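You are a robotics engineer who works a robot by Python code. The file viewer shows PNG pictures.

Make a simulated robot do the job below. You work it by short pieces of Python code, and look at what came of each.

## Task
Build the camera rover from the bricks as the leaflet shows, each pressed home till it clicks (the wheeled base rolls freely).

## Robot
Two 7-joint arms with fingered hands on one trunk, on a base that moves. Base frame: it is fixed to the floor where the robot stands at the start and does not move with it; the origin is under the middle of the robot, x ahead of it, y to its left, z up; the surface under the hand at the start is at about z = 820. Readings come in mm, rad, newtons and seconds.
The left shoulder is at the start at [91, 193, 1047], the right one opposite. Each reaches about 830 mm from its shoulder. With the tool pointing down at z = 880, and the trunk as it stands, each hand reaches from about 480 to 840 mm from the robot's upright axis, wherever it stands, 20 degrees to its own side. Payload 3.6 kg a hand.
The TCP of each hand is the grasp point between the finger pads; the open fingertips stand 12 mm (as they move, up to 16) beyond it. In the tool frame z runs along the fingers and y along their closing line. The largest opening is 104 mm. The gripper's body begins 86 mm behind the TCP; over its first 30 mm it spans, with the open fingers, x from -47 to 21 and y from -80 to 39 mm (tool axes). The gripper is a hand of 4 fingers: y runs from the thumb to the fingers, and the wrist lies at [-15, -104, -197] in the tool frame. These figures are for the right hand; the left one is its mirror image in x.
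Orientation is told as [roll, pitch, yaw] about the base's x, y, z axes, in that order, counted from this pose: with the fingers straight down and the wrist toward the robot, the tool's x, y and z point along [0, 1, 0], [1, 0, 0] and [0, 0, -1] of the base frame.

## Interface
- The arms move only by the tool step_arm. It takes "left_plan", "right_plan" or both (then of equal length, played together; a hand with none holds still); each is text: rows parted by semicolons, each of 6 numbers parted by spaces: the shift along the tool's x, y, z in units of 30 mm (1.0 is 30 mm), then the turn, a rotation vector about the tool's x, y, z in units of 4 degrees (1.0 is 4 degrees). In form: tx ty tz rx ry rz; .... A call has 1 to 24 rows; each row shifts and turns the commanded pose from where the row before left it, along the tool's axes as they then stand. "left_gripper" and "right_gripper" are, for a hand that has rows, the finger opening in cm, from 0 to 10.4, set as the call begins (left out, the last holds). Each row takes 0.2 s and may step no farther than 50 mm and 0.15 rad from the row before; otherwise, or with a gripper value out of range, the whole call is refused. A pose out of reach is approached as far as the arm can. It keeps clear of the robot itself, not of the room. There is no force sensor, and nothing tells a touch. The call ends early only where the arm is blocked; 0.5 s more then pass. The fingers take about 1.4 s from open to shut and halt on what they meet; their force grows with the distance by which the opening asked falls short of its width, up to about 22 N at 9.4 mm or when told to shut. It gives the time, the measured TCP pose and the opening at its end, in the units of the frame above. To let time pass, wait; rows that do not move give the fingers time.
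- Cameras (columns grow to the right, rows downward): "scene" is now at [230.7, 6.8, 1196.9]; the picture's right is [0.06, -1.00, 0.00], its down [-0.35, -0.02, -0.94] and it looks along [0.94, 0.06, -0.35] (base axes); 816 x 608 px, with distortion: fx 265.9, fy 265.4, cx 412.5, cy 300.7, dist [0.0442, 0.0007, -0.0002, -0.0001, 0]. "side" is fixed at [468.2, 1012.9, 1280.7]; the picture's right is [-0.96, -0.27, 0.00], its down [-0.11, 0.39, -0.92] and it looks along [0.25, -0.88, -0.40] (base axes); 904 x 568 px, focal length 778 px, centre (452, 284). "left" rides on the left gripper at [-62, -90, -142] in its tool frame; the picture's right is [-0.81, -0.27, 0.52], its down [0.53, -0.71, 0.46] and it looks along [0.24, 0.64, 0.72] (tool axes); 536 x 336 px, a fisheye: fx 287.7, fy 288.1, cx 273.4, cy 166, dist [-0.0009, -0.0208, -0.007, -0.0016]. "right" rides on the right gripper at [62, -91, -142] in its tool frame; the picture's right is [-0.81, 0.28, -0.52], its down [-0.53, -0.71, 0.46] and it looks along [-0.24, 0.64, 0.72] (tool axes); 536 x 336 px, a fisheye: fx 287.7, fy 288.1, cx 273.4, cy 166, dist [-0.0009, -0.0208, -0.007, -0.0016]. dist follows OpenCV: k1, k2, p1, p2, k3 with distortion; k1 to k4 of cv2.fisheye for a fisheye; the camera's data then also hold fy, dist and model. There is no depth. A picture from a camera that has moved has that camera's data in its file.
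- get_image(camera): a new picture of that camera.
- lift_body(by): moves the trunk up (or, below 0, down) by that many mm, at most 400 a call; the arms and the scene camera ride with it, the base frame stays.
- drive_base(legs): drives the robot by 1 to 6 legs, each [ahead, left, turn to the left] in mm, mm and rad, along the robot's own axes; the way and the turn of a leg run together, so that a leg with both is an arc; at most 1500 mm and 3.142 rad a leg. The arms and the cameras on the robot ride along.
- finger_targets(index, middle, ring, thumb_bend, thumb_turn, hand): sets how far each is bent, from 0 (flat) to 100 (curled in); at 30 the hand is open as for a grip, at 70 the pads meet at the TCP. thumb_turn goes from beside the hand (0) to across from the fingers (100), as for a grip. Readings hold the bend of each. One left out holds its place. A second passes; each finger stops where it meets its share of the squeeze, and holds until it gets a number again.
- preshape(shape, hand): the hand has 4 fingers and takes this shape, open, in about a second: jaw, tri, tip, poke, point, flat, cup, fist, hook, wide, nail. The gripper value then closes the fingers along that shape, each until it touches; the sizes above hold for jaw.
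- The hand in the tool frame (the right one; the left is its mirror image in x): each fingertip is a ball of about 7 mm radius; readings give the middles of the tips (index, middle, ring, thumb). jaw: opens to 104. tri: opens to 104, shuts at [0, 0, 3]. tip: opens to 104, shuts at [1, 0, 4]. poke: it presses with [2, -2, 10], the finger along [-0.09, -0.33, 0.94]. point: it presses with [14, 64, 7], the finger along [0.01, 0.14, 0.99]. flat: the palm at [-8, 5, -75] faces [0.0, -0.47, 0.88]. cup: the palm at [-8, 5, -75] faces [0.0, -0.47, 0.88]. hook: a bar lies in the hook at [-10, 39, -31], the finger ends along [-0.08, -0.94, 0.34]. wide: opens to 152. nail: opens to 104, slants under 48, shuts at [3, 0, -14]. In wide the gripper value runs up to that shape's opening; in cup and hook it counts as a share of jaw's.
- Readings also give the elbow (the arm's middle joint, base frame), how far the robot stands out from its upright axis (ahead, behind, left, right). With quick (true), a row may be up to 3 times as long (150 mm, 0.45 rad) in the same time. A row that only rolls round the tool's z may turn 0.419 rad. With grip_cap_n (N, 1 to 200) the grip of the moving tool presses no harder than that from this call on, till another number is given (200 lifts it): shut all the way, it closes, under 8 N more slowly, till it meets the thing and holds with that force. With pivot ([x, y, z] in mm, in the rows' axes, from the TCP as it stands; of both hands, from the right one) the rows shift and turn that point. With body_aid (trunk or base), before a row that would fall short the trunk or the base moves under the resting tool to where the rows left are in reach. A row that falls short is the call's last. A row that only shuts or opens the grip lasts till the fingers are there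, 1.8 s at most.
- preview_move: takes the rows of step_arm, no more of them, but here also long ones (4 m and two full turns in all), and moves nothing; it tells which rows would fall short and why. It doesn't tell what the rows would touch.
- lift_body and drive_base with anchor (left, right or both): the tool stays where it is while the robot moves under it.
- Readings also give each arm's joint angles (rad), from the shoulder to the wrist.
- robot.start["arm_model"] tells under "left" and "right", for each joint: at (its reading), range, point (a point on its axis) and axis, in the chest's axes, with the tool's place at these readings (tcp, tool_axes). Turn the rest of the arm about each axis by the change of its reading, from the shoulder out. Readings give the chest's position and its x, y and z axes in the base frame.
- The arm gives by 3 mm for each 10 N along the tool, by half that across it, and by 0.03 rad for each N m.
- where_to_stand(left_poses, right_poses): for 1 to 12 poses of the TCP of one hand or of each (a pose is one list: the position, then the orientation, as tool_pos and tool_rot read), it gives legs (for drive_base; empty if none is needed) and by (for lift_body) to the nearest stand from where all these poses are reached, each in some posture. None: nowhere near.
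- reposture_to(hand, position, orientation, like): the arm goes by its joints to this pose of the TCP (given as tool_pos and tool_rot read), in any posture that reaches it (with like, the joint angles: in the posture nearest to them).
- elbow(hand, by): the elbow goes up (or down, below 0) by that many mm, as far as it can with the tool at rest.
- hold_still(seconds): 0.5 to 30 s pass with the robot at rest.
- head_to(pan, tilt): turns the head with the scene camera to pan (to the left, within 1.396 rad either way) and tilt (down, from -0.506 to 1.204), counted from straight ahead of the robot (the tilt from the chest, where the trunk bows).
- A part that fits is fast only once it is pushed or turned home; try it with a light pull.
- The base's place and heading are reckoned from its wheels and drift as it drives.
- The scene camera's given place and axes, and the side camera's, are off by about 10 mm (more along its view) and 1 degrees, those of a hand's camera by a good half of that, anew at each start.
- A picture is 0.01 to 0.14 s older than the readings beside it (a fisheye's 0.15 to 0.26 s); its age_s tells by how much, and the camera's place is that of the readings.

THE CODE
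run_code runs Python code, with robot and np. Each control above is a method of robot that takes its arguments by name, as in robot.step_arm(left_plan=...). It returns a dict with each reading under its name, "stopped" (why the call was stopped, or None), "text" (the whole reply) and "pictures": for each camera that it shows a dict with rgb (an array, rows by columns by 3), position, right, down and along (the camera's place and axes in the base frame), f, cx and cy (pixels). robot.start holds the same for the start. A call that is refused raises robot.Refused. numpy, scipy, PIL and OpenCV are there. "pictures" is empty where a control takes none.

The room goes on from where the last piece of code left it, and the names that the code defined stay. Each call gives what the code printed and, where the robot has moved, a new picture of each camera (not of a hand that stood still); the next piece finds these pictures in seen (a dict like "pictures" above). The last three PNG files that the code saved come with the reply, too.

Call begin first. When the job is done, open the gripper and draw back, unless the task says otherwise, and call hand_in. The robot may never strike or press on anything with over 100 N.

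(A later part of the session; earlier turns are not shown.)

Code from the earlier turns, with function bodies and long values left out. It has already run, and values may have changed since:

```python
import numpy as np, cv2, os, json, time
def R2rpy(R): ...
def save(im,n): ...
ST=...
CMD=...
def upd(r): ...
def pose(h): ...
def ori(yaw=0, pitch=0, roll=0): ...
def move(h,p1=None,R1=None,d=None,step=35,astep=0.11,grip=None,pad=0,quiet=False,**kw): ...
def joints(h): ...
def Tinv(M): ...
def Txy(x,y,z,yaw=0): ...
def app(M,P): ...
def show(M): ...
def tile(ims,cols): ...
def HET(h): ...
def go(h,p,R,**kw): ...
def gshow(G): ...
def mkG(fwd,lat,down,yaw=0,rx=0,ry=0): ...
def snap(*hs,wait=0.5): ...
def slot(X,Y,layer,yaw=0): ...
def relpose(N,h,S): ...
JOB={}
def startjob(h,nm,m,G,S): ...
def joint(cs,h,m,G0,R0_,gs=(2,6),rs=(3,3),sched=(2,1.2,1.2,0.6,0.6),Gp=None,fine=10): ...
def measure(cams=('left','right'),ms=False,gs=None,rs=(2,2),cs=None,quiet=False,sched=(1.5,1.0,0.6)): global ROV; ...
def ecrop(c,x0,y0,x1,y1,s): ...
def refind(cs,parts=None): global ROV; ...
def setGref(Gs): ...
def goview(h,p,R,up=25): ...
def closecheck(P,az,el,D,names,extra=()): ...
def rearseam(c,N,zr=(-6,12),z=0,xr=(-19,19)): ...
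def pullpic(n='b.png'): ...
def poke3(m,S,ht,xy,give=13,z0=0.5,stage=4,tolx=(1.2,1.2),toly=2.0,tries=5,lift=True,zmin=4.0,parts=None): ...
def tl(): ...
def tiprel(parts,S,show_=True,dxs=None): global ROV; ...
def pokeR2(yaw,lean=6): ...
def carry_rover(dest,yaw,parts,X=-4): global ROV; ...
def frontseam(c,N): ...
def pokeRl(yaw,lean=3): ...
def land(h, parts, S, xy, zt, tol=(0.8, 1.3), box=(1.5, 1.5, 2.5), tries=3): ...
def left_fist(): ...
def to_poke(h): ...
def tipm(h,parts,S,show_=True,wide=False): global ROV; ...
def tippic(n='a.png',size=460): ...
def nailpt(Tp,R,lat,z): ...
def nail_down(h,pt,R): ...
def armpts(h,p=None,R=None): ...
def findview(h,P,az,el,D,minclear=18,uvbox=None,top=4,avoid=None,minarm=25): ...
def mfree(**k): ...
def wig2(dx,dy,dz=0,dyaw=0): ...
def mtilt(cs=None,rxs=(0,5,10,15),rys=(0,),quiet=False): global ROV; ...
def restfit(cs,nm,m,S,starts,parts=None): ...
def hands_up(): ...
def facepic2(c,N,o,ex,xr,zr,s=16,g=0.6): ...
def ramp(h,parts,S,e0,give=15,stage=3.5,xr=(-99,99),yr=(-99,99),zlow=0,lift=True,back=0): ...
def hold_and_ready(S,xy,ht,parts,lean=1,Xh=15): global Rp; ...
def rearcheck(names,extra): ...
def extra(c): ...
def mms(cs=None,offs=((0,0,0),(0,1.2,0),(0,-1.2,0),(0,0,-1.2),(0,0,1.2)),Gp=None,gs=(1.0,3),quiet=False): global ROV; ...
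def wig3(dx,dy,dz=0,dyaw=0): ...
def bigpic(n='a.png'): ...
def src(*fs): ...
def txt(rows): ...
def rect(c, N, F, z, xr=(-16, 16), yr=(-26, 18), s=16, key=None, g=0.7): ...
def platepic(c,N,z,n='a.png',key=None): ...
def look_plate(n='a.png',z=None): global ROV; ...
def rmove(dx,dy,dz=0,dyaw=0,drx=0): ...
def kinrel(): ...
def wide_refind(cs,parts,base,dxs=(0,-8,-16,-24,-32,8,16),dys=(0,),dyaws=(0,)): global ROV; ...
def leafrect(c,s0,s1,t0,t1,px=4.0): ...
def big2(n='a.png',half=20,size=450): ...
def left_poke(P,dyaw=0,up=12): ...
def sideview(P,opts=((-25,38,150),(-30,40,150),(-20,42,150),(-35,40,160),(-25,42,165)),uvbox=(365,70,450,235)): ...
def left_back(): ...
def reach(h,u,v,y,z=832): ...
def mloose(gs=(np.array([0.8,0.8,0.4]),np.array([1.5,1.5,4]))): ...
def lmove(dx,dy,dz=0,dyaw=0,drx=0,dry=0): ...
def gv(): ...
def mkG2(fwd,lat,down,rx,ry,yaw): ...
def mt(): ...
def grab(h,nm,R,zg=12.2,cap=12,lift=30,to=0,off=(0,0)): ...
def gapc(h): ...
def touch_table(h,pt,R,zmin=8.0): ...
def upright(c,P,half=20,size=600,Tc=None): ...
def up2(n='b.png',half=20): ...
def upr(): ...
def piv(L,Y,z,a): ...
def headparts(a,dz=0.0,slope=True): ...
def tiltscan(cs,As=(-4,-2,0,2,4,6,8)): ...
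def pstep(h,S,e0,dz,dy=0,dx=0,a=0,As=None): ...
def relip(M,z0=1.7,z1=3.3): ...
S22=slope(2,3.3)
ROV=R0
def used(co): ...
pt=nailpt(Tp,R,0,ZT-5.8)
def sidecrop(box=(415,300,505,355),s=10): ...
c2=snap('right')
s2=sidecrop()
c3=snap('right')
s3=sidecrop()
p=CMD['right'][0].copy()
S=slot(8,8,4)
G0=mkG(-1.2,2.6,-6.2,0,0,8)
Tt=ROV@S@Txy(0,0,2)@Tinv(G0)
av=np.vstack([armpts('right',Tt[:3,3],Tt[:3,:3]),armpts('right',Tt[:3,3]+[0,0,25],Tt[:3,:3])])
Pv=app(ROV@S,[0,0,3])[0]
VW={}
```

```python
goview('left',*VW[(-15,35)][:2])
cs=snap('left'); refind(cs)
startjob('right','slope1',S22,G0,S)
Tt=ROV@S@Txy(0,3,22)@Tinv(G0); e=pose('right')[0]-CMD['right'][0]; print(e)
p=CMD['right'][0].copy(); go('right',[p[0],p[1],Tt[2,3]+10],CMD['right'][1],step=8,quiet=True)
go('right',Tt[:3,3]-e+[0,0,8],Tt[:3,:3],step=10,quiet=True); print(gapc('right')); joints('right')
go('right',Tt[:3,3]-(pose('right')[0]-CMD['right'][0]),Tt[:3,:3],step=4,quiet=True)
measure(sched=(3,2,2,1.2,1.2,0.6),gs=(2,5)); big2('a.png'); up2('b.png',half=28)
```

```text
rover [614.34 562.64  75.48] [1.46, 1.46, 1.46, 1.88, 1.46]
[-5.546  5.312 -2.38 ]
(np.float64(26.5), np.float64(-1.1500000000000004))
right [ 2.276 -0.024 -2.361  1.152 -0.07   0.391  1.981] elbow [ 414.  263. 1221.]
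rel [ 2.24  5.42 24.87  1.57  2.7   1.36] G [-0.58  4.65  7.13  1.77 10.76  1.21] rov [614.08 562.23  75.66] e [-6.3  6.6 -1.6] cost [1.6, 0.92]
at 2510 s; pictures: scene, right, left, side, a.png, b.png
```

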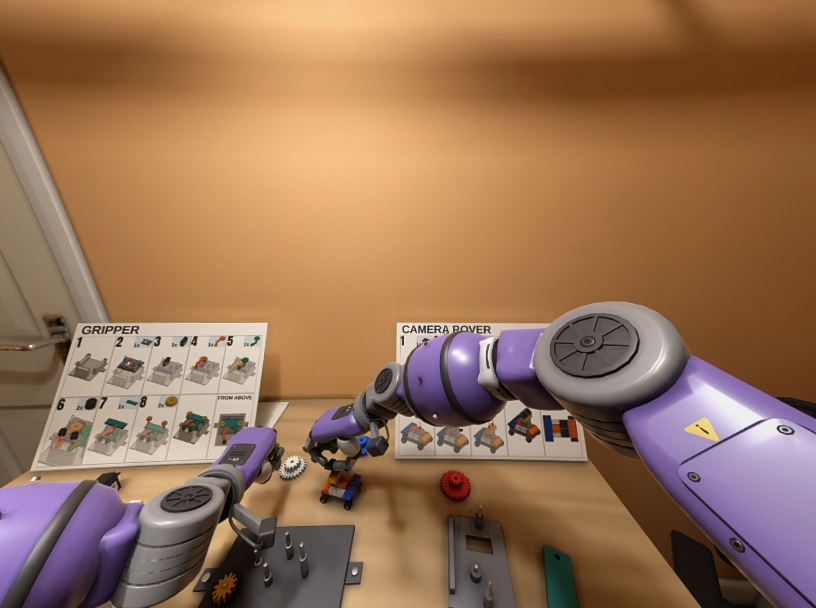

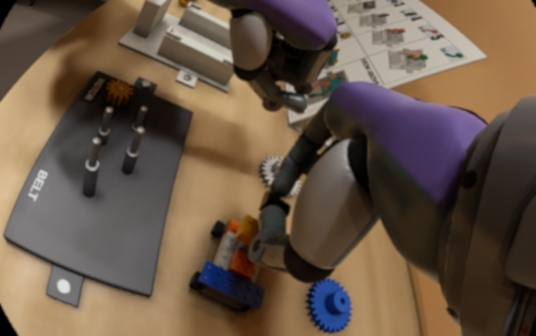

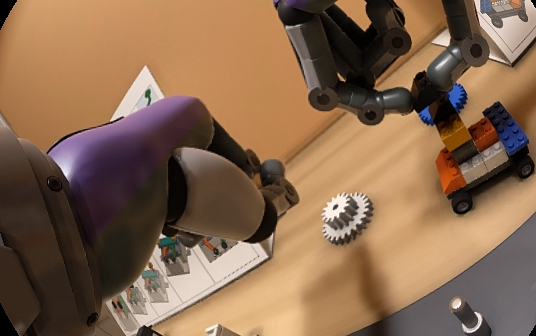

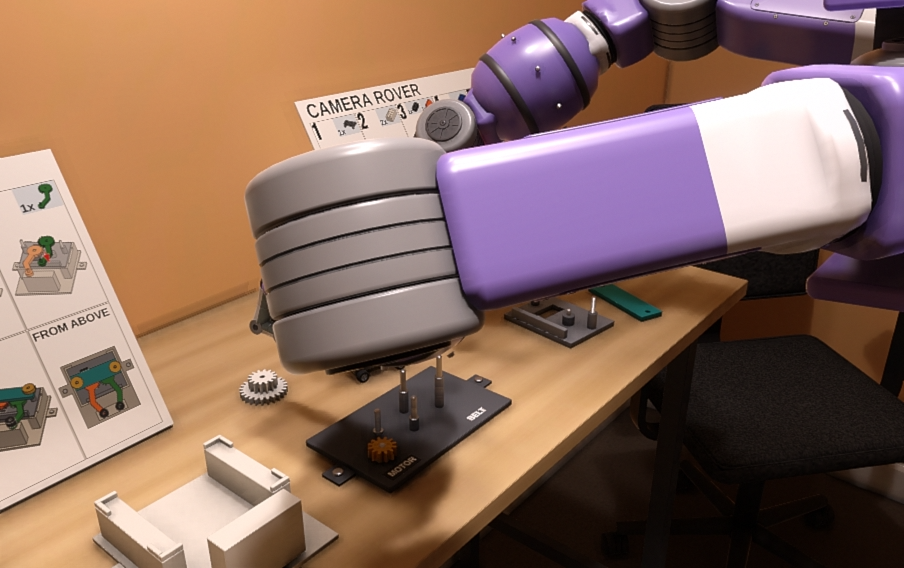

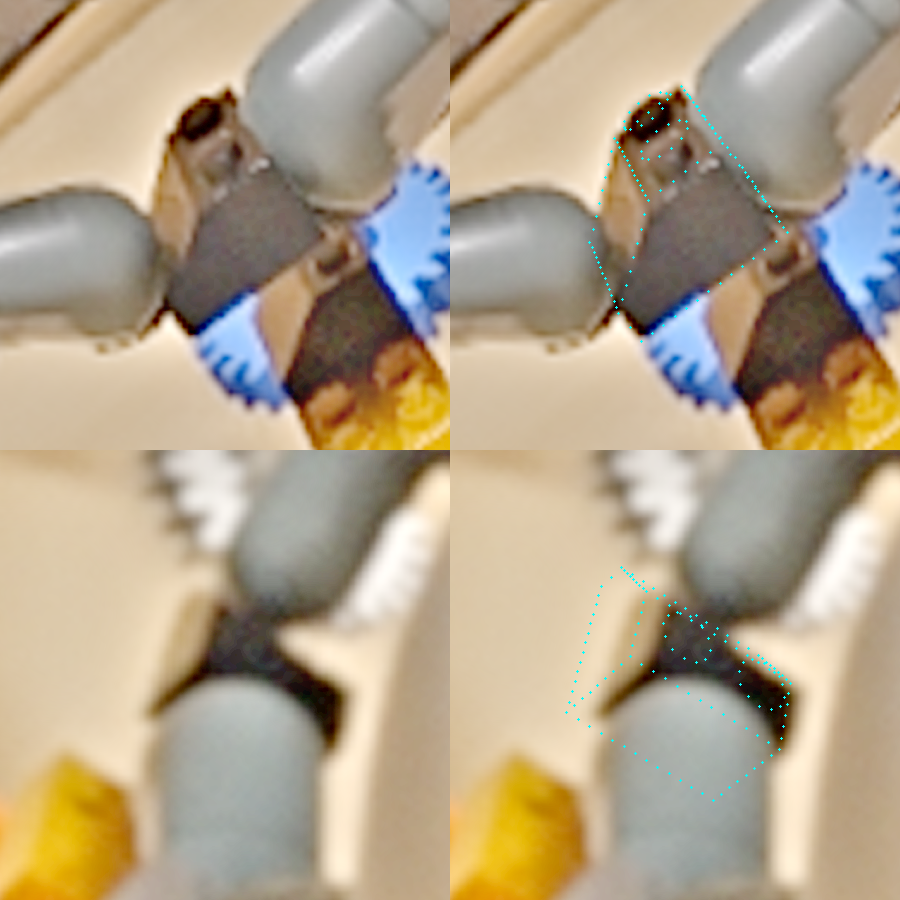

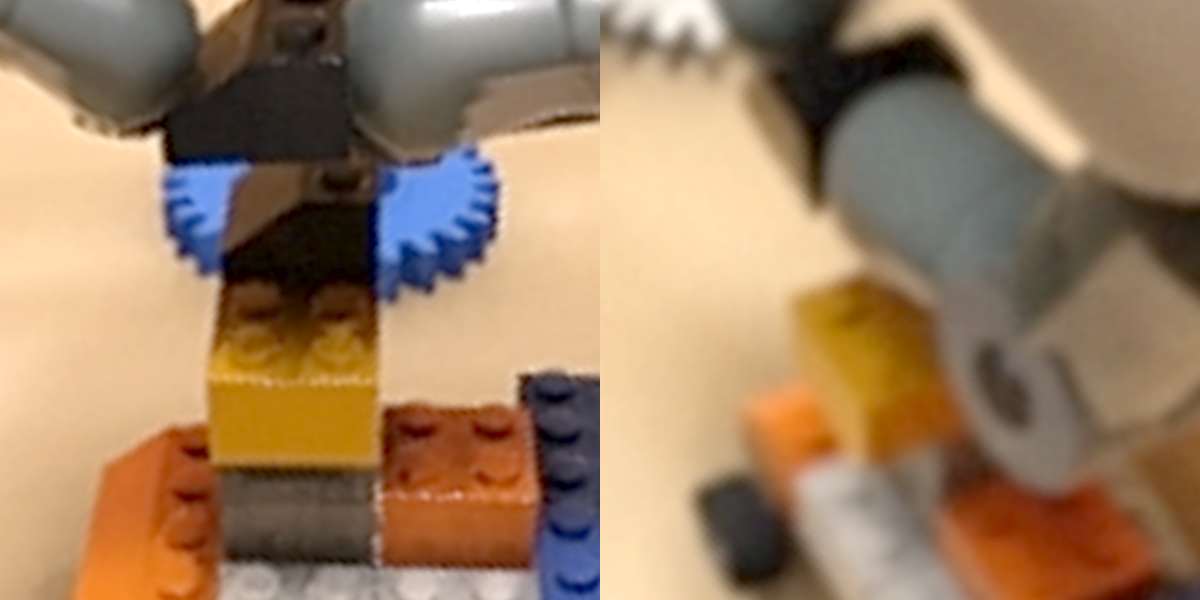

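```python
cs=JOB['cs']; res=[]
for lat,up_ in ((1.6,5.2),(2.2,5.7),(2.8,6.1),(3.4,6.5)):
    g=mkG(-0.6,lat,-up_,0.5,0,9.5)
    N,vs,cost=joint(cs,'right',S22,g,ROV,(1.0,3),(2,2),sched=(1.2,1.0,0.6),Gp=g); res.append((cost,N,vs)); print(gshow(N['g']['T']),show(relpose(N,'right',S)),[round(v.cost,3) for v in vs])
cost,N,vs=min(res,key=lambda a:a[0]); JOB.update(N=N,vs=vs,G=N['g']['T'].copy(),rel=relpose(N,'right',S)); big2('a.png',half=16)
```

```text
[-0.57  1.12  5.82 -1.34 11.61 -0.99] [ 2.49  1.85 23.4  -1.24  3.52 -0.79] [1.588, 0.898]
[-0.58  1.19  5.91 -1.37 11.51 -1.02] [ 2.5   1.91 23.43 -1.27  3.41 -0.8 ] [1.586, 0.897]
[-0.63  1.25  6.   -1.28 11.61 -0.99] [ 2.48  1.96 23.44 -1.19  3.52 -0.77] [1.589, 0.899]
[-0.64  1.29  6.04 -1.39 11.64 -1.08] [ 2.48  1.99 23.45 -1.28  3.55 -0.85] [1.587, 0.898]
at 2510 s; pictures: a.png
```

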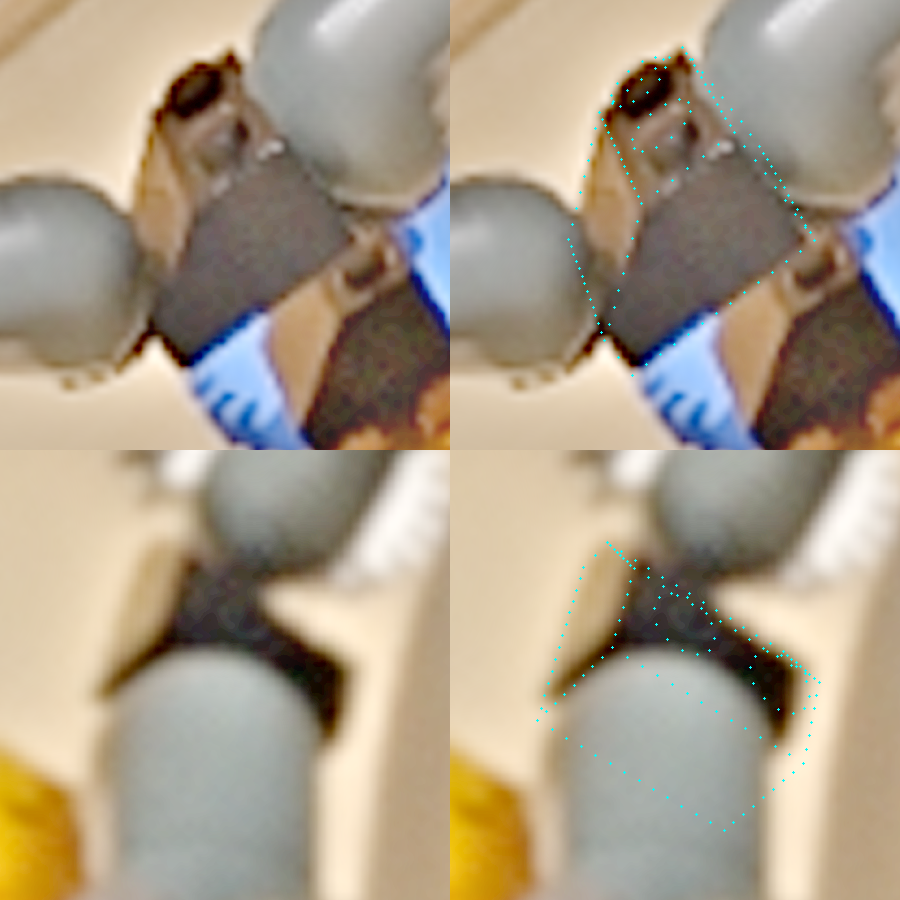

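```python
Gfix=mkG(-0.6,2.1,-6.3,0,0,10.6); JOB['G']=Gfix.copy(); JOB['Gref']=Gfix.copy()
def m1(gs=(np.array([0.6,0.6,0.3]),np.array([1.5,1.5,1.5]))):
    measure(gs=gs,sched=(1.2,1.0,0.6)); print('     give',gv(),'atL',atL(1.7).round(2),'gap',gapc('right')[0].round(1)); return show(JOB['rel'])
def atL(z=1.7):
    N=JOB['N']; o=app(Tinv(N['rov']['T']@JOB['S']),(N['left']['T']@HET('left'))[:3,3])[0]; p=JOB['rel'][:3,3]; d=(o-p)/(o-p)[2]
    return (p+d*(z-p[2]))[:2]
def upl(size=450,half=20): return upright(JOB['cs'][0],app(ROV@JOB['S'],[0,4,2])[0],half,size)
s=m1()
lmove(-s[0],2.5-s[1],14-s[2],0,0,-2.5); s=m1()
lmove(-s[0],2.2-s[1],6.5-s[2]); s=m1(); big2('a.png',half=16); up2('b.png',half=22)
```

```text
rel [ 2.35  1.96 23.63 -1.02  3.37 -0.6 ] G [-0.66  1.37  6.14 -1.05 11.45 -0.72] rov [614.28 562.23  75.73] e [-5.9  6.5 -1.8] cost [1.58, 0.88]
     give -2.4 atL [  5.35 -42.25] gap 26.5
rel [-0.29  3.28 13.91 -2.08  1.21 -2.33] G [-0.29  1.47  6.07 -2.46 11.7  -2.49] rov [614.5  562.11  75.65] e [-6.5  6.  -1.9] cost [1.53, 0.89]
     give -3.4 atL [  0.74 -18.16] gap 26.5
rel [ 0.04  2.01  6.15 -1.65  1.49 -1.87] G [-0.28  1.56  6.06 -2.04 11.99 -2.02] rov [613.87 561.91  75.65] e [-6.9  5.7 -2.3] cost [1.61, 0.88]
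     give -3.0 atL [ 0.39 -5.17] gap 26.5
at 2513 s; pictures: scene, right, side, a.png, b.png
```

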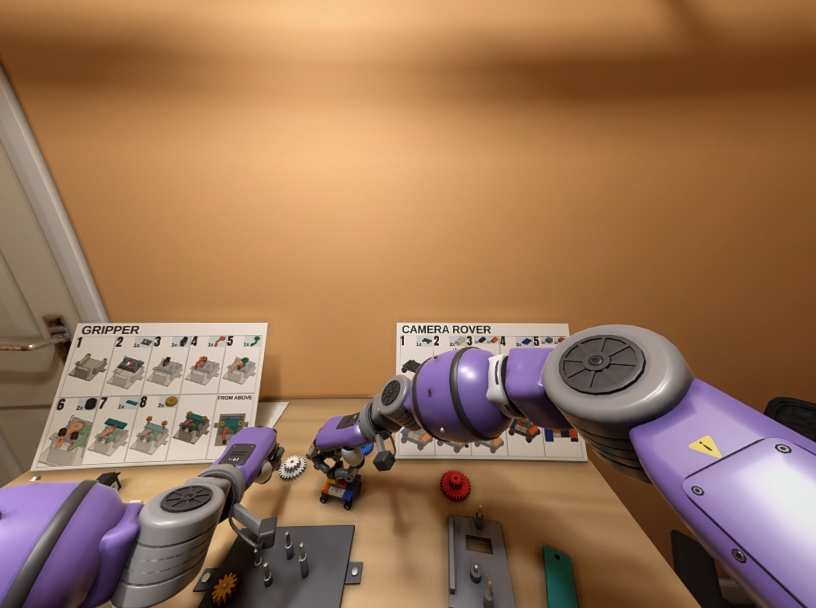

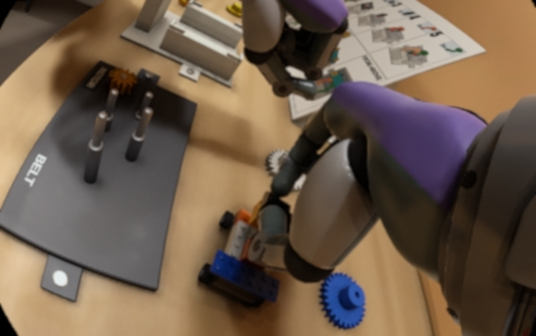

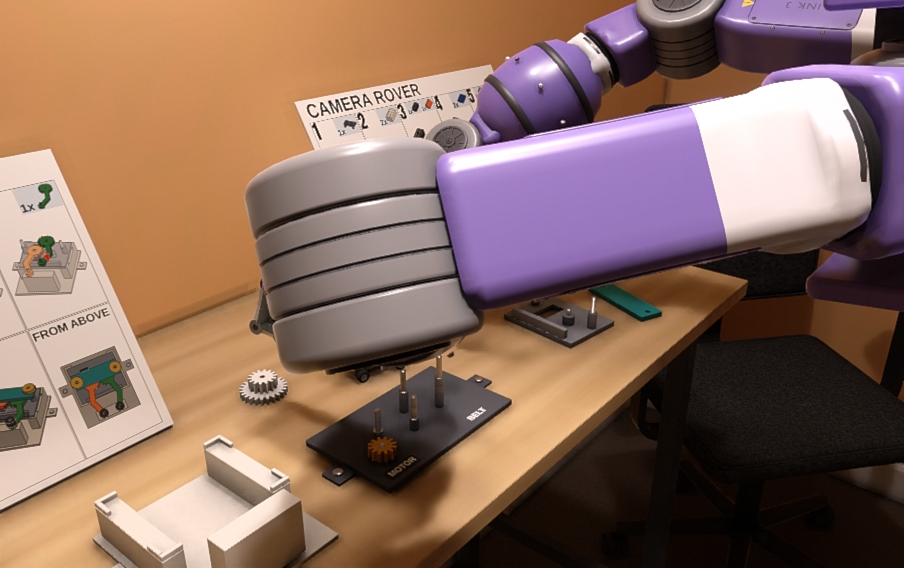

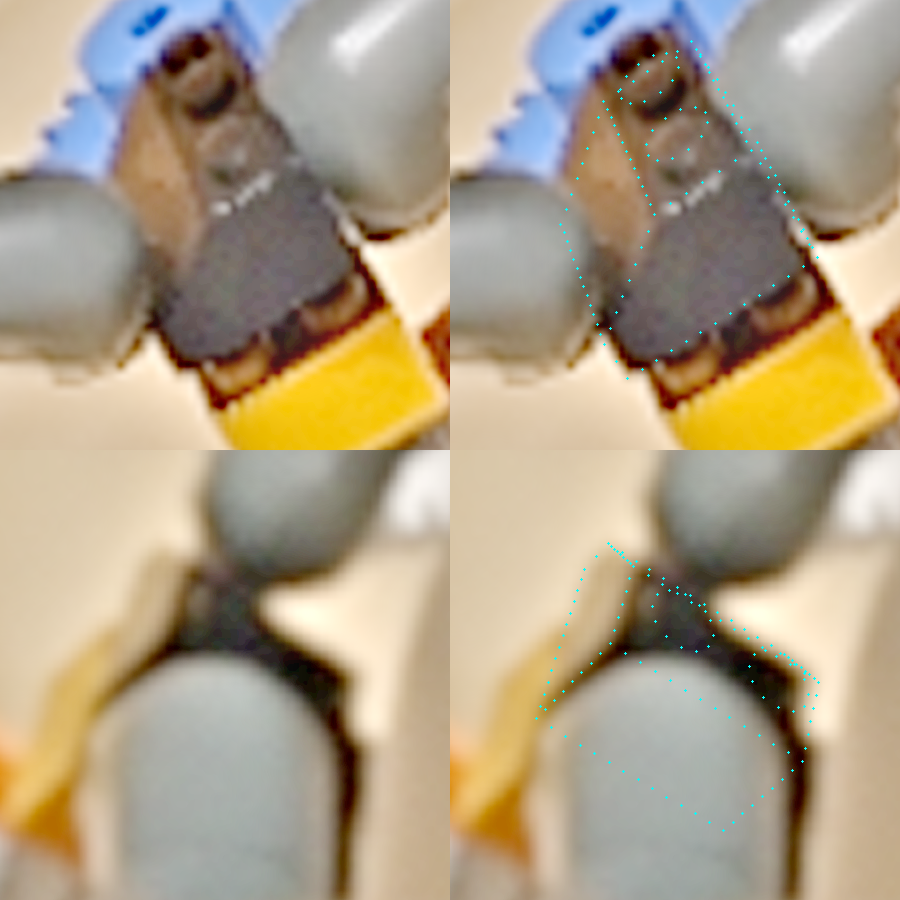

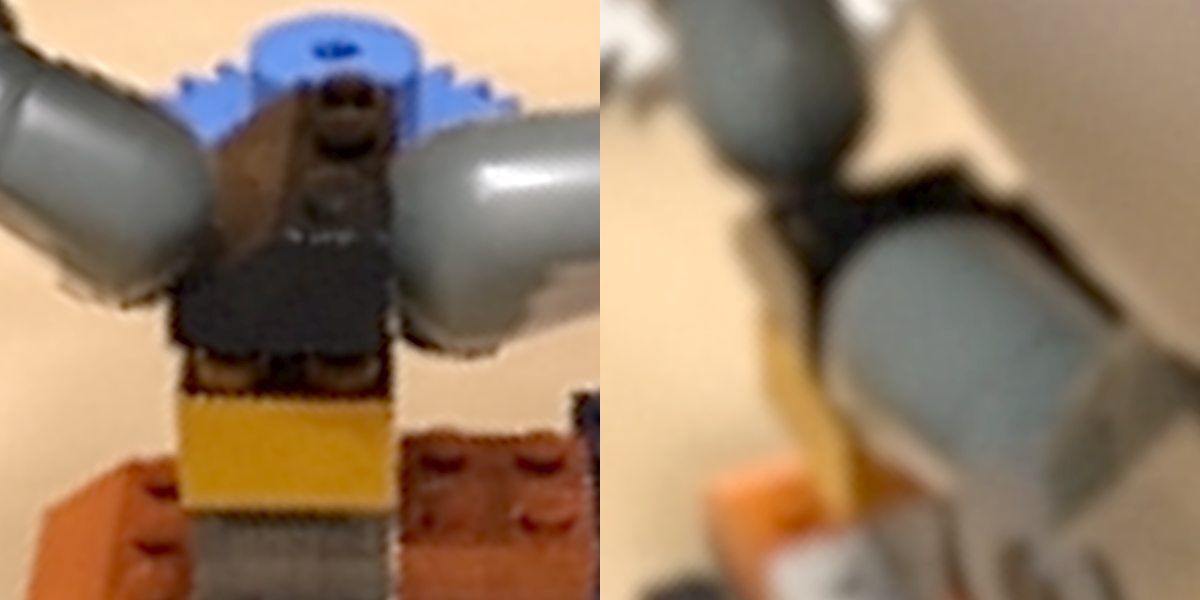

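```python
IM=[]
lmove(-0.4,-0.4,-2.2,1.0,0.7); s=m1(); IM.append(upl())
for k in range(3):
    lmove(0,0,-1.1); s=m1(); IM.append(upl())
save(tile(IM,2),'a.png')
```

```text
rel [-0.96  1.72  3.89 -1.11  1.92 -0.69] G [-0.27  1.65  6.09 -2.19 12.28 -1.62] rov [613.9  561.92  75.7 ] e [-7.   5.1 -2.4] cost [1.61, 0.86]
     give -3.8 atL [-0.82 -1.72] gap 26.5
rel [-0.99  1.88  3.94 -0.59  1.93 -0.7 ] G [-0.25  1.73  6.2  -1.68 12.29 -1.64] rov [613.94 561.92  75.7 ] e [-7.1  5.1 -1.4] cost [1.61, 0.84]
     give -2.7 atL [-0.84 -1.64] gap 26.5
rel [-0.91  2.07  3.33 -0.    0.94 -0.57] G [ 0.06  1.86  6.29 -1.04 11.31 -1.43] rov [613.7  562.3   75.76] e [-7.4  5.3 -1. ] cost [1.64, 0.87]
     give -1.8 atL [-0.8  -0.48] gap 26.5
rel [-0.99  2.14  2.9   2.36  0.49 -1.59] G [ 0.09  1.94  6.64  1.11 10.84 -2.42] rov [614.89 562.44  75.79] e [-6.2  5.4 -0.7] cost [1.66, 0.84]
     give -1.8 atL [-0.92  0.28] gap 26.2
at 2517 s; pictures: scene, right, side, a.png
```

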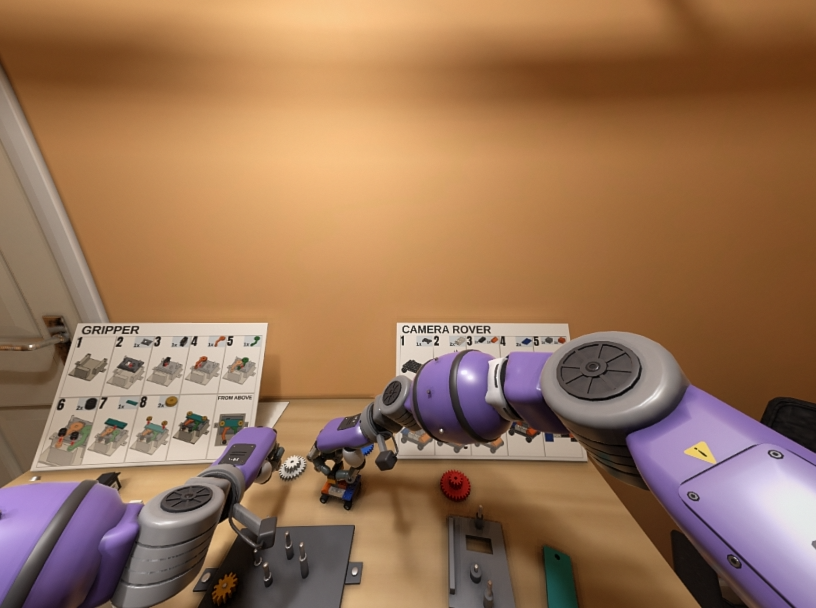

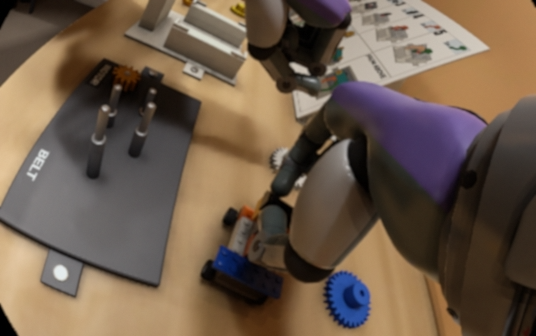

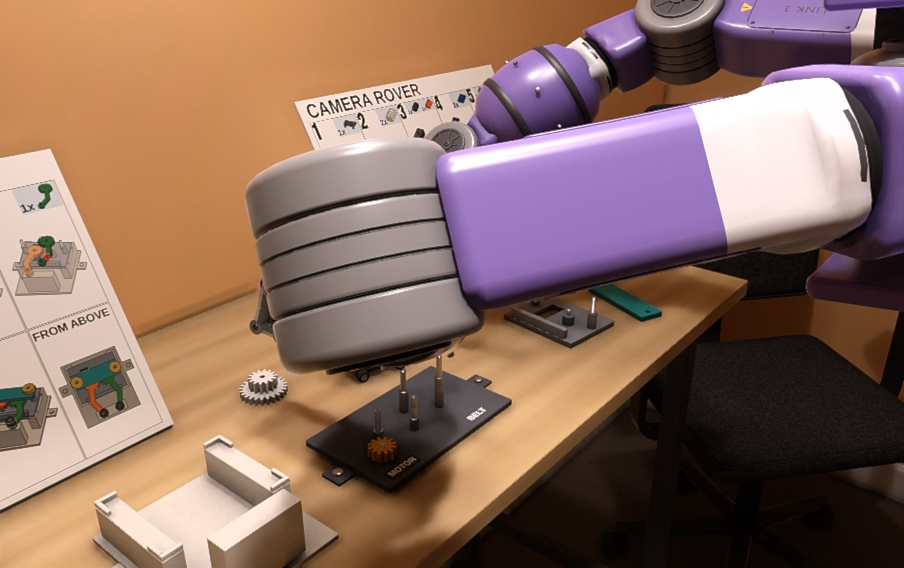

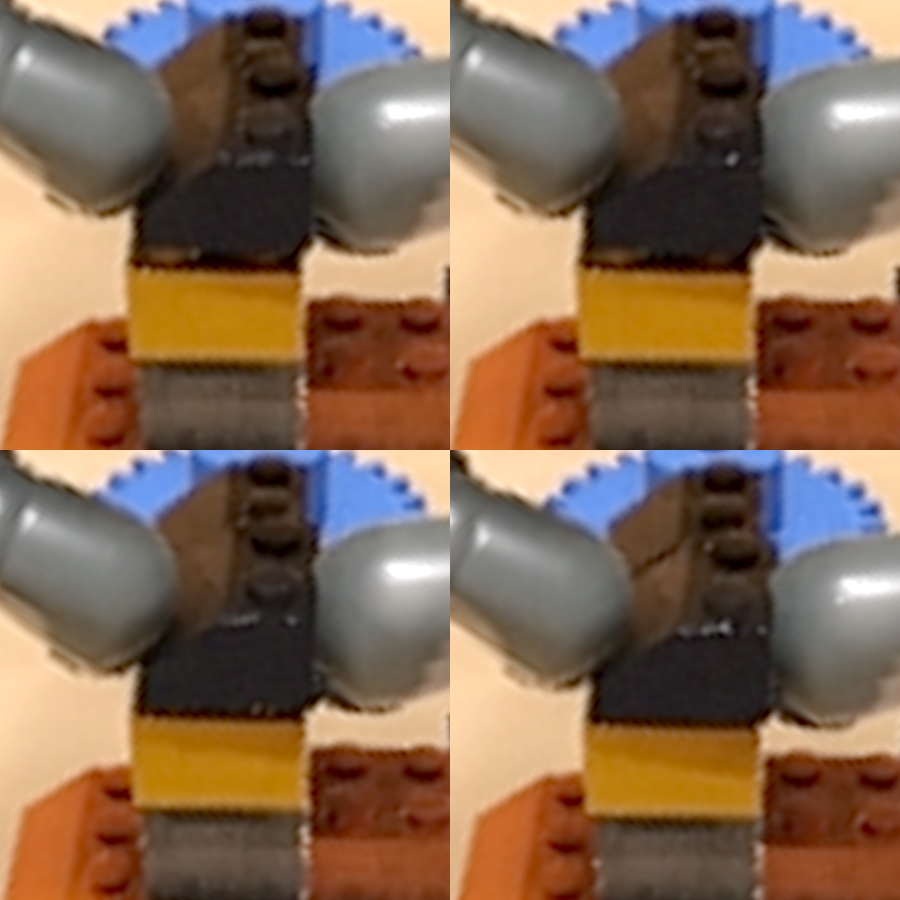

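```python
IM=[]
lmove(0,0,2.6); s=m1(); IM.append(upl())
lmove(-s[0],-0.9,0); s=m1(); IM.append(upl())
if abs(s[0])>0.3: lmove(-s[0]*0.9,0,0); s=m1(); IM.append(upl())
save(tile(IM,2),'a.png'); up2('b.png',half=16)
```

```text
rel [-0.77  1.73  4.14 -0.27  1.05 -1.44] G [-0.01  1.76  6.37 -1.49 11.41 -2.36] rov [614.31 562.38  75.71] e [-6.5  5.5 -1.8] cost [1.64, 0.85]
     give -3.0 atL [-0.61 -2.13] gap 26.2
rel [-0.56  0.94  4.28 -0.75  0.59 -0.5 ] G [-0.07  1.8   6.3  -1.77 10.96 -1.34] rov [614.7  562.22  75.76] e [-6.3  4.9 -1.6] cost [1.61, 0.87]
     give -2.4 atL [-0.39 -3.17] gap 26.2
rel [-0.32  0.5   4.65 -0.33  1.72 -0.52] G [-0.03  1.94  6.5  -1.35 12.1  -1.35] rov [614.72 563.49  75.78] e [-5.8  5.8 -1.4] cost [1.62, 0.84]
     give -2.4 atL [-0.08 -4.23] gap 26.2
at 2520 s; pictures: scene, side, a.png, b.png
```

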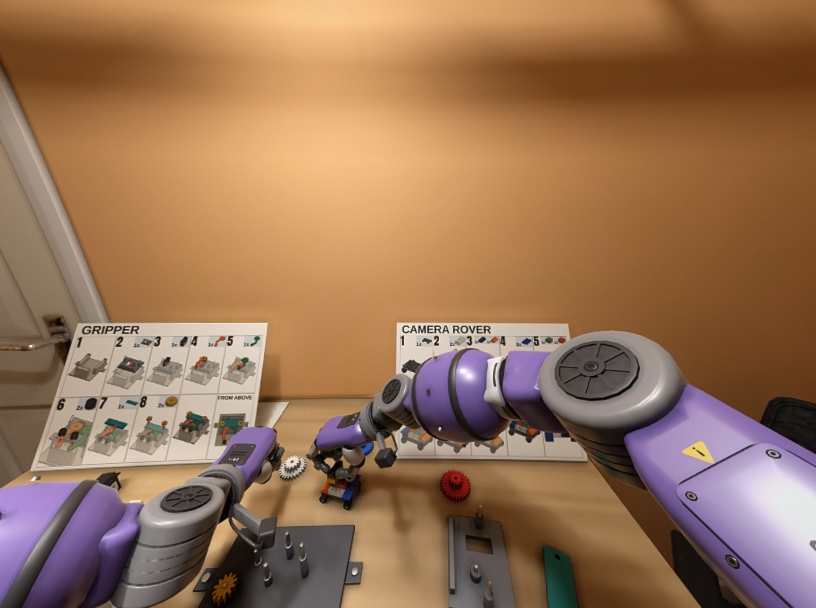

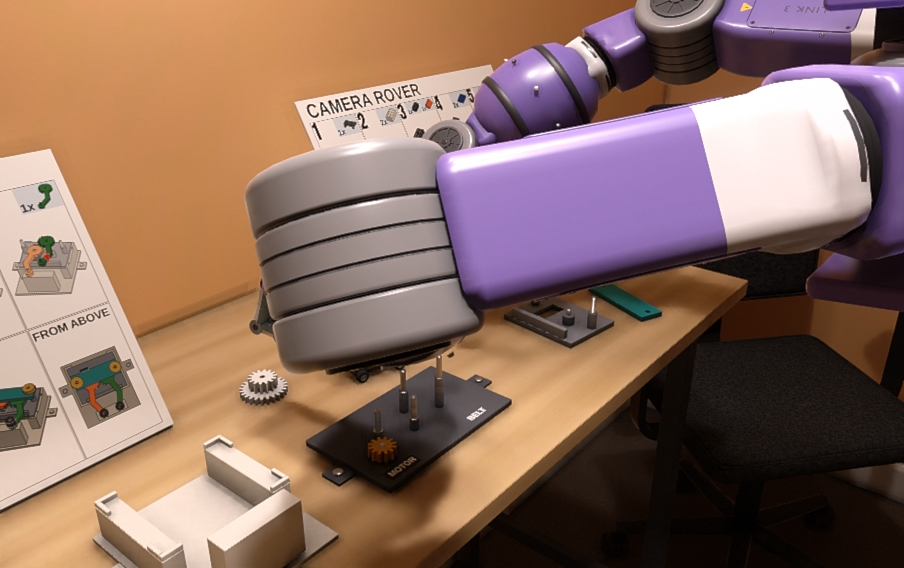

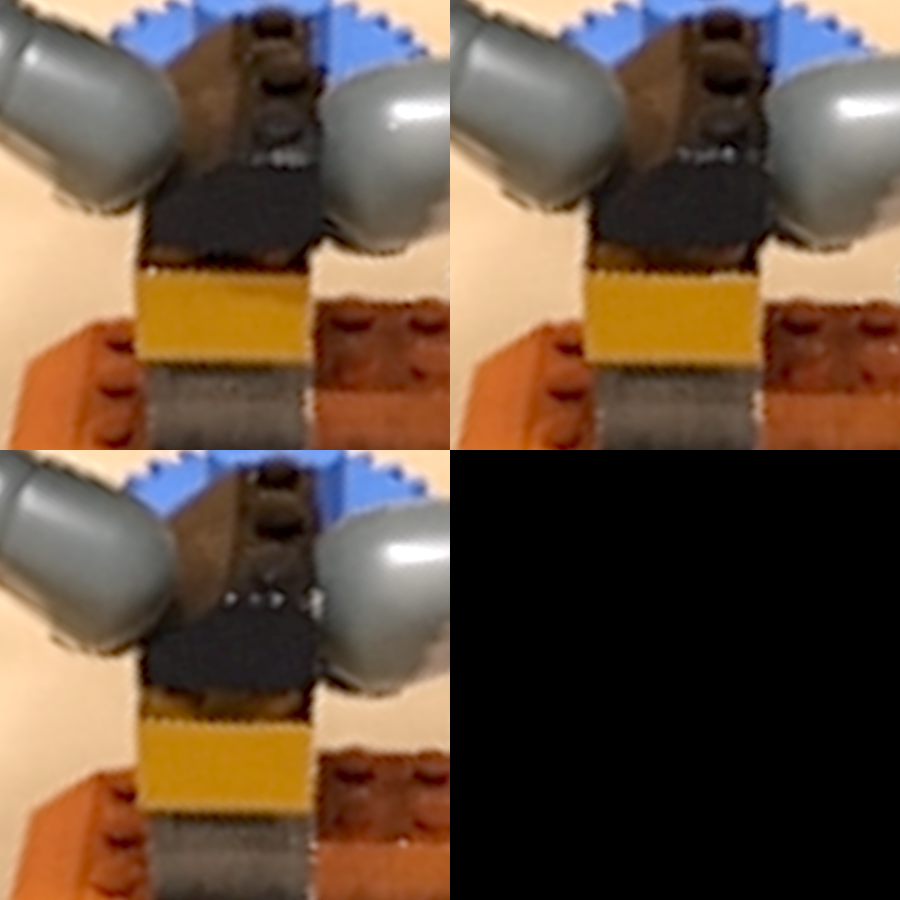

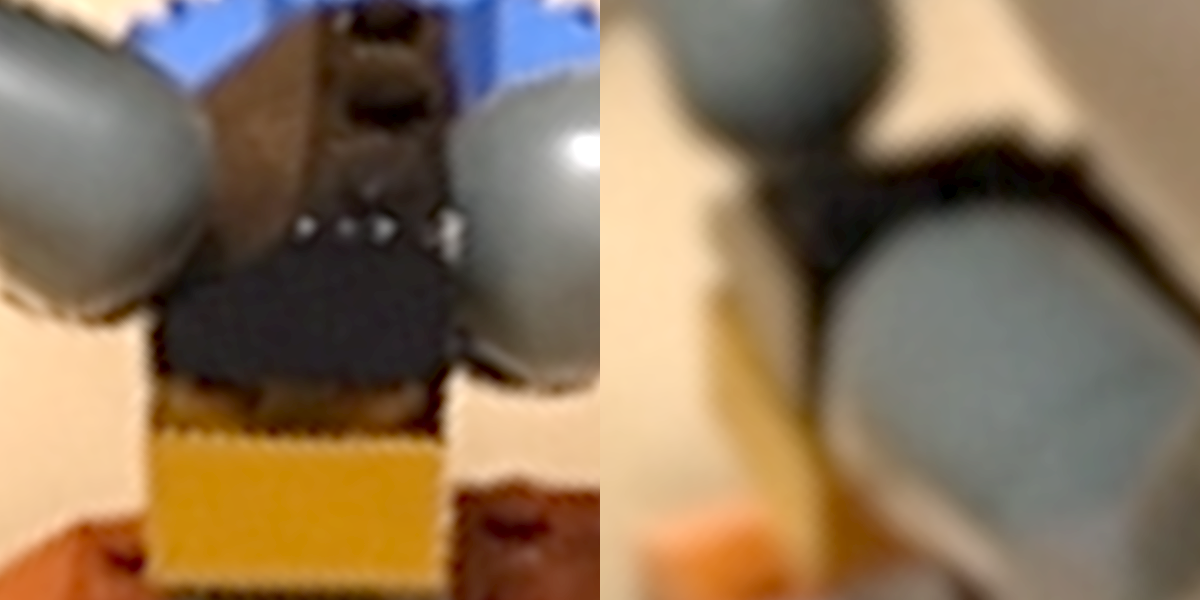

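```python
IM=[]
for k in range(4):
    lmove(0,0,-1.4); s=m1(); IM.append(upl())
    if s[2]<1.5: break
save(tile(IM,2),'a.png'); up2('b.png',half=16)
```

```text
rel [-0.49  0.42  2.88 -0.47  1.79 -0.29] G [-0.34  1.9   6.1  -1.43 12.15 -1.15] rov [614.07 563.06  75.76] e [-6.4  5.4 -1.4] cost [1.61, 0.83]
     give -2.8 atL [-0.39 -1.43] gap 26.2
rel [-0.43  0.61  2.13  1.07 -0.34 -1.16] G [-0.09  1.77  6.33 -0.07 10.03 -1.98] rov [614.05 562.46  75.74] e [-6.7  4.7 -1. ] cost [1.6, 0.89]
     give -1.7 atL [-0.4  -0.06] gap 26.2
rel [-0.55  0.64  2.13  0.8  -0.21 -1.13] G [-0.11  1.7   6.41 -0.34 10.16 -1.96] rov [614.09 562.84  75.74] e [-6.8  5.1  0.3] cost [1.61, 0.87]
     give -0.8 atL [-0.51 -0.03] gap 26.2
rel [-0.5   0.65  2.13  1.28 -0.27 -1.74] G [-0.05  1.69  6.47  0.04 10.07 -2.54] rov [614.2  562.36  75.79] e [-6.7  4.6  1.6] cost [1.63, 0.87]
     give 0.9 atL [-0.47 -0.02] gap 26.2
at 2525 s; pictures: scene, side, a.png, b.png
```

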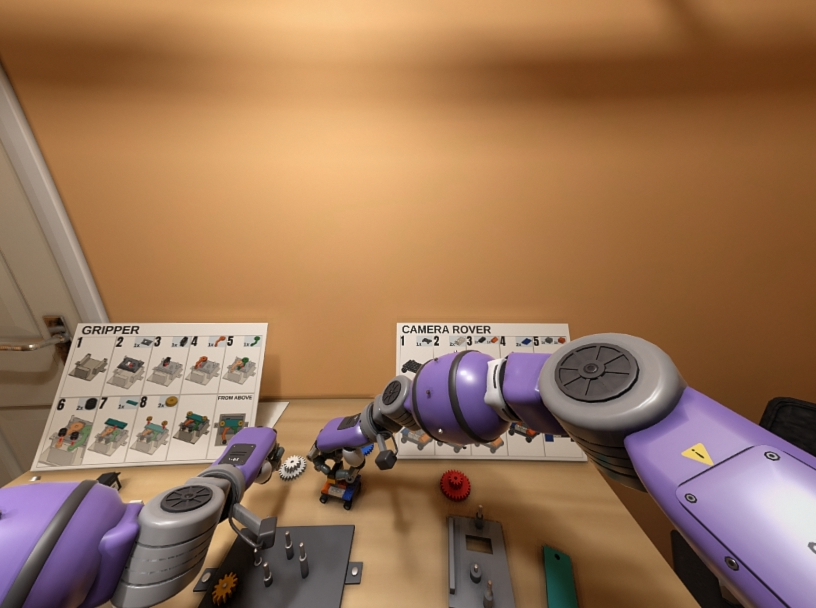

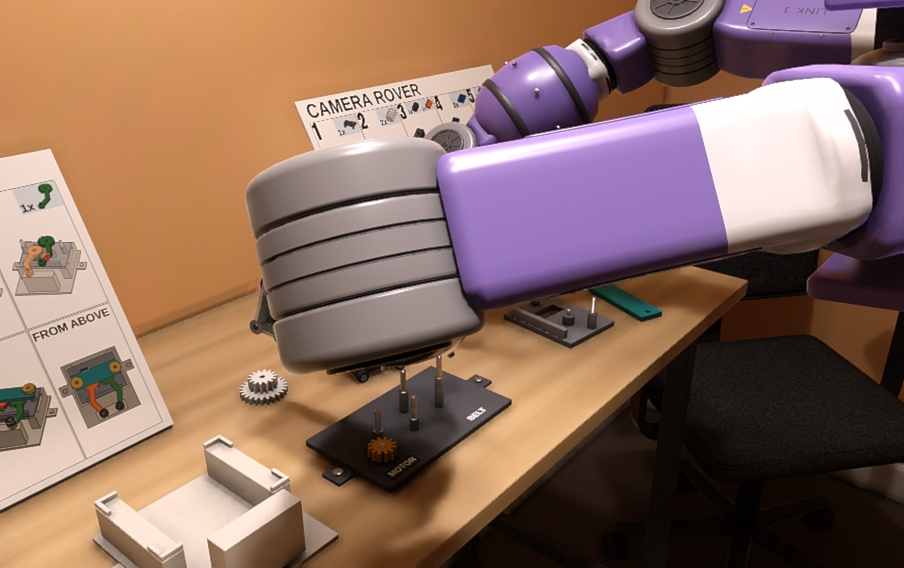

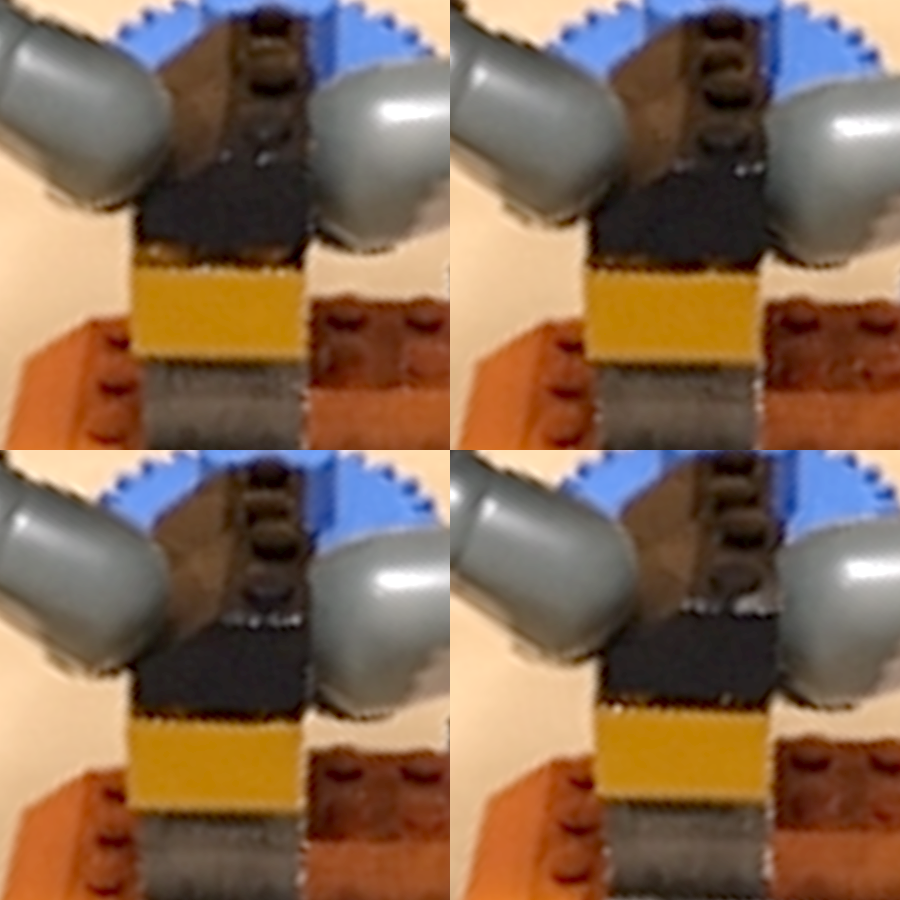

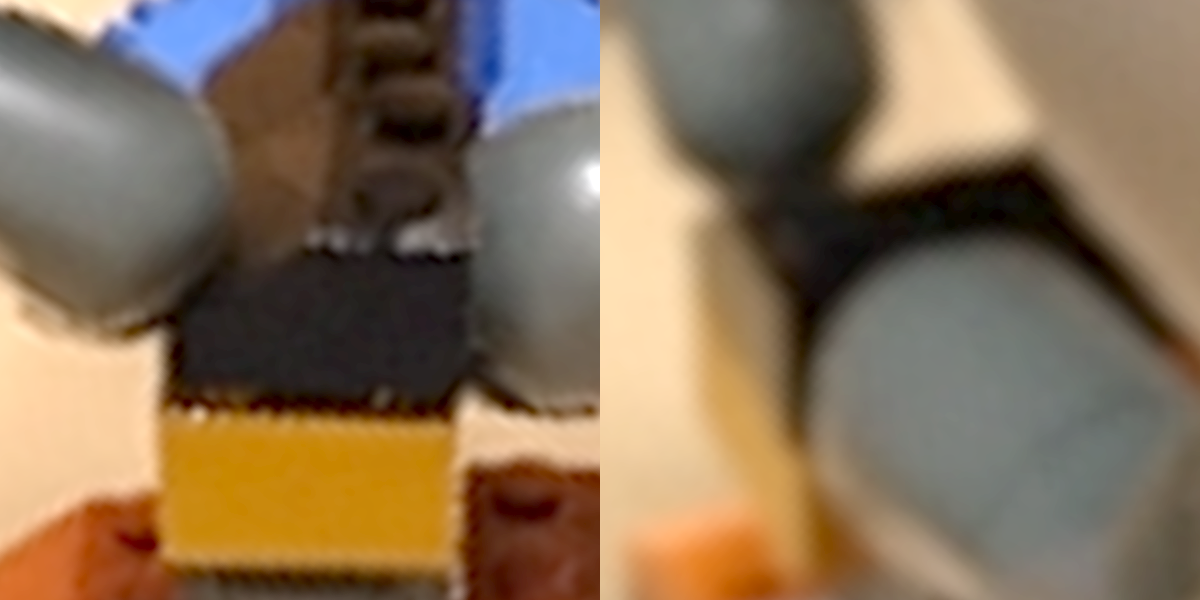

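```python
IM=[]
def appz(): s=show(JOB['rel']); return round(float(s[2]-0.7*s[1]),2)
lmove(0,0.3,4.6,0.8); s=m1(); IM.append(upl())
for k in range(4):
    x=atL(s[2])[0]
    if abs(x-0.12)<0.2: break
    lmove((0.12-x)*1.1,0,0); s=m1()
IM.append(upl()); print(appz())
save(tile(IM,2),'a.png')
```

```text
rel [-0.48  0.87  3.71 -0.44  0.55 -0.06] G [-0.27  1.78  6.23 -1.52 10.85 -1.75] rov [613.84 561.56  75.75] e [-6.9  3.9 -1.1] cost [1.6, 0.85]
     give -2.5 atL [-0.34 -2.31] gap 26.2
rel [-0.46  0.8   3.81 -0.69 -0.01 -0.39] G [-0.35  1.76  6.23 -1.82 10.29 -2.02] rov [613.93 561.51  75.79] e [-6.9  3.3 -1. ] cost [1.59, 0.83]
     give -2.5 atL [-0.3  -2.55] gap 26.2
rel [-0.12  0.35  3.87 -0.56  1.02 -0.08] G [-0.34  1.82  6.35 -1.64 11.32 -1.82] rov [613.98 562.5   75.7 ] e [-6.4  3.9 -1.1] cost [1.6, 0.85]
     give -2.7 atL [ 0.06 -3.11] gap 26.2
rel [-0.14  0.44  3.98 -1.05  1.07  0.02] G [-0.3   1.77  6.22 -2.08 11.37 -1.65] rov [614.83 563.18  75.78] e [-5.8  4.3 -0.8] cost [1.58, 0.85]
     give -1.6 atL [ 0.09 -3.2 ] gap 26.2
rel [-0.07  0.46  3.88 -1.22  0.58 -0.01] G [-0.37  1.74  6.22 -2.26 10.89 -1.67] rov [614.88 563.13  75.78] e [-5.8  4.1 -0.9] cost [1.58, 0.87]
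     give -1.6 atL [ 0.15 -3.01] gap 26.2
3.56
at 2529 s; pictures: scene, side, a.png
```

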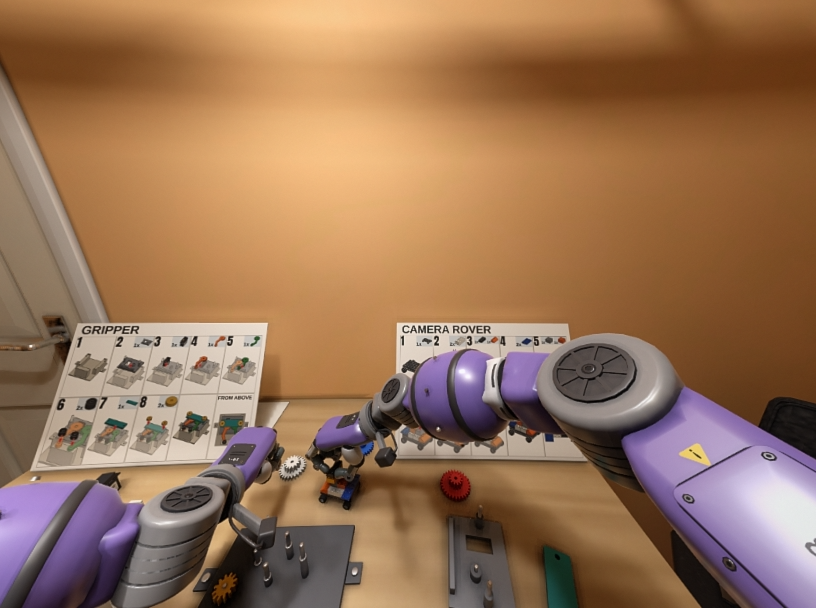

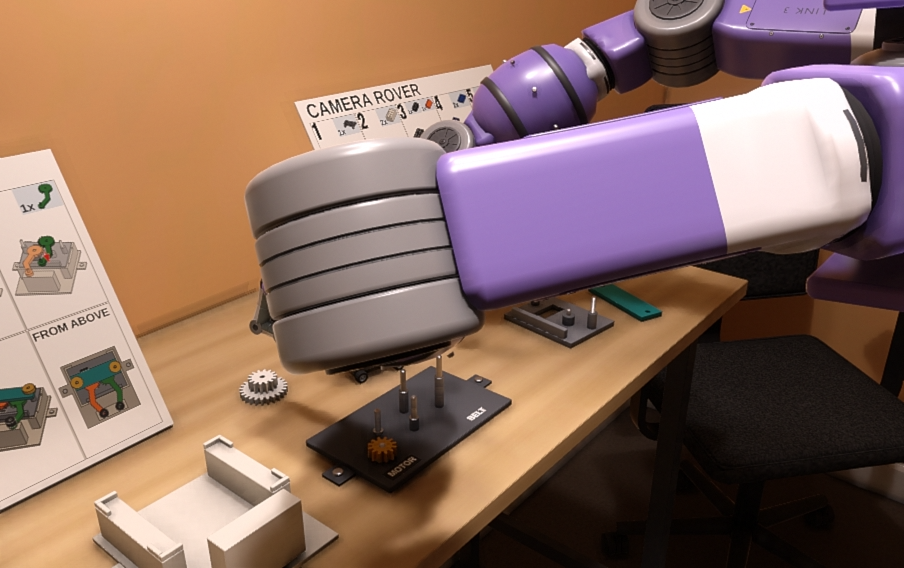

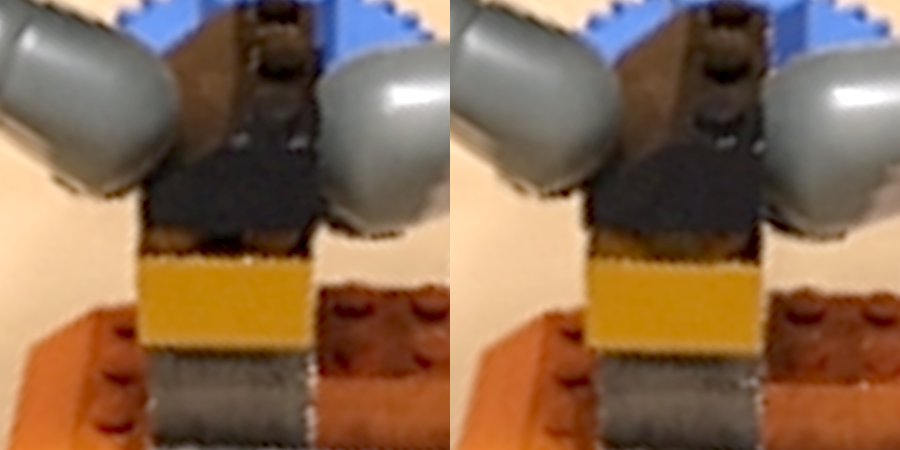

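```python
IM=[]
for k in range(4):
    lmove(0.15,-0.05,-1.4); s=m1(); IM.append(upl()); print('      app',appz())
    if gv()>0.3: break
save(tile(IM,2),'a.png'); up2('b.png',half=16)
```

```text
rel [ 0.04  1.74  3.11  0.47  0.64 -0.6 ] G [ 0.17  1.91  6.89 -0.7  10.94 -2.25] rov [615.   563.14  75.81] e [-6.9  3.9 -1.1] cost [1.61, 0.86]
     give -2.7 atL [ 0.17 -0.46] gap 26.2
      app 1.89
rel [0.18 0.57 2.21 0.01 1.09 1.87] G [-0.27  1.68  6.58 -1.19 11.37 -2.54] rov [613.54 562.98  73.06] e [-6.9  4.2 -0.2] cost [1.58, 0.86]
     give -1.2 atL [ 0.27 -0.21] gap 26.2
      app 1.81
rel [0.15 0.48 1.97 0.38 1.23 2.38] G [-0.17  1.57  6.62 -0.73 11.63 -2.05] rov [613.41 563.2   72.93] e [-7.2  4.2  0.9] cost [1.61, 0.86]
     give -0.1 atL [0.2  0.07] gap 26.2
      app 1.63
rel [0.34 0.29 1.78 1.27 0.77 3.05] G [ 0.26  1.49  6.82  0.21 11.19 -1.35] rov [614.57 563.64  73.03] e [-6.1  4.3  1.9] cost [1.61, 0.87]
     give 0.1 atL [0.35 0.17] gap 24.9
      app 1.58
at 2534 s; pictures: scene, right, side, a.png, b.png
```

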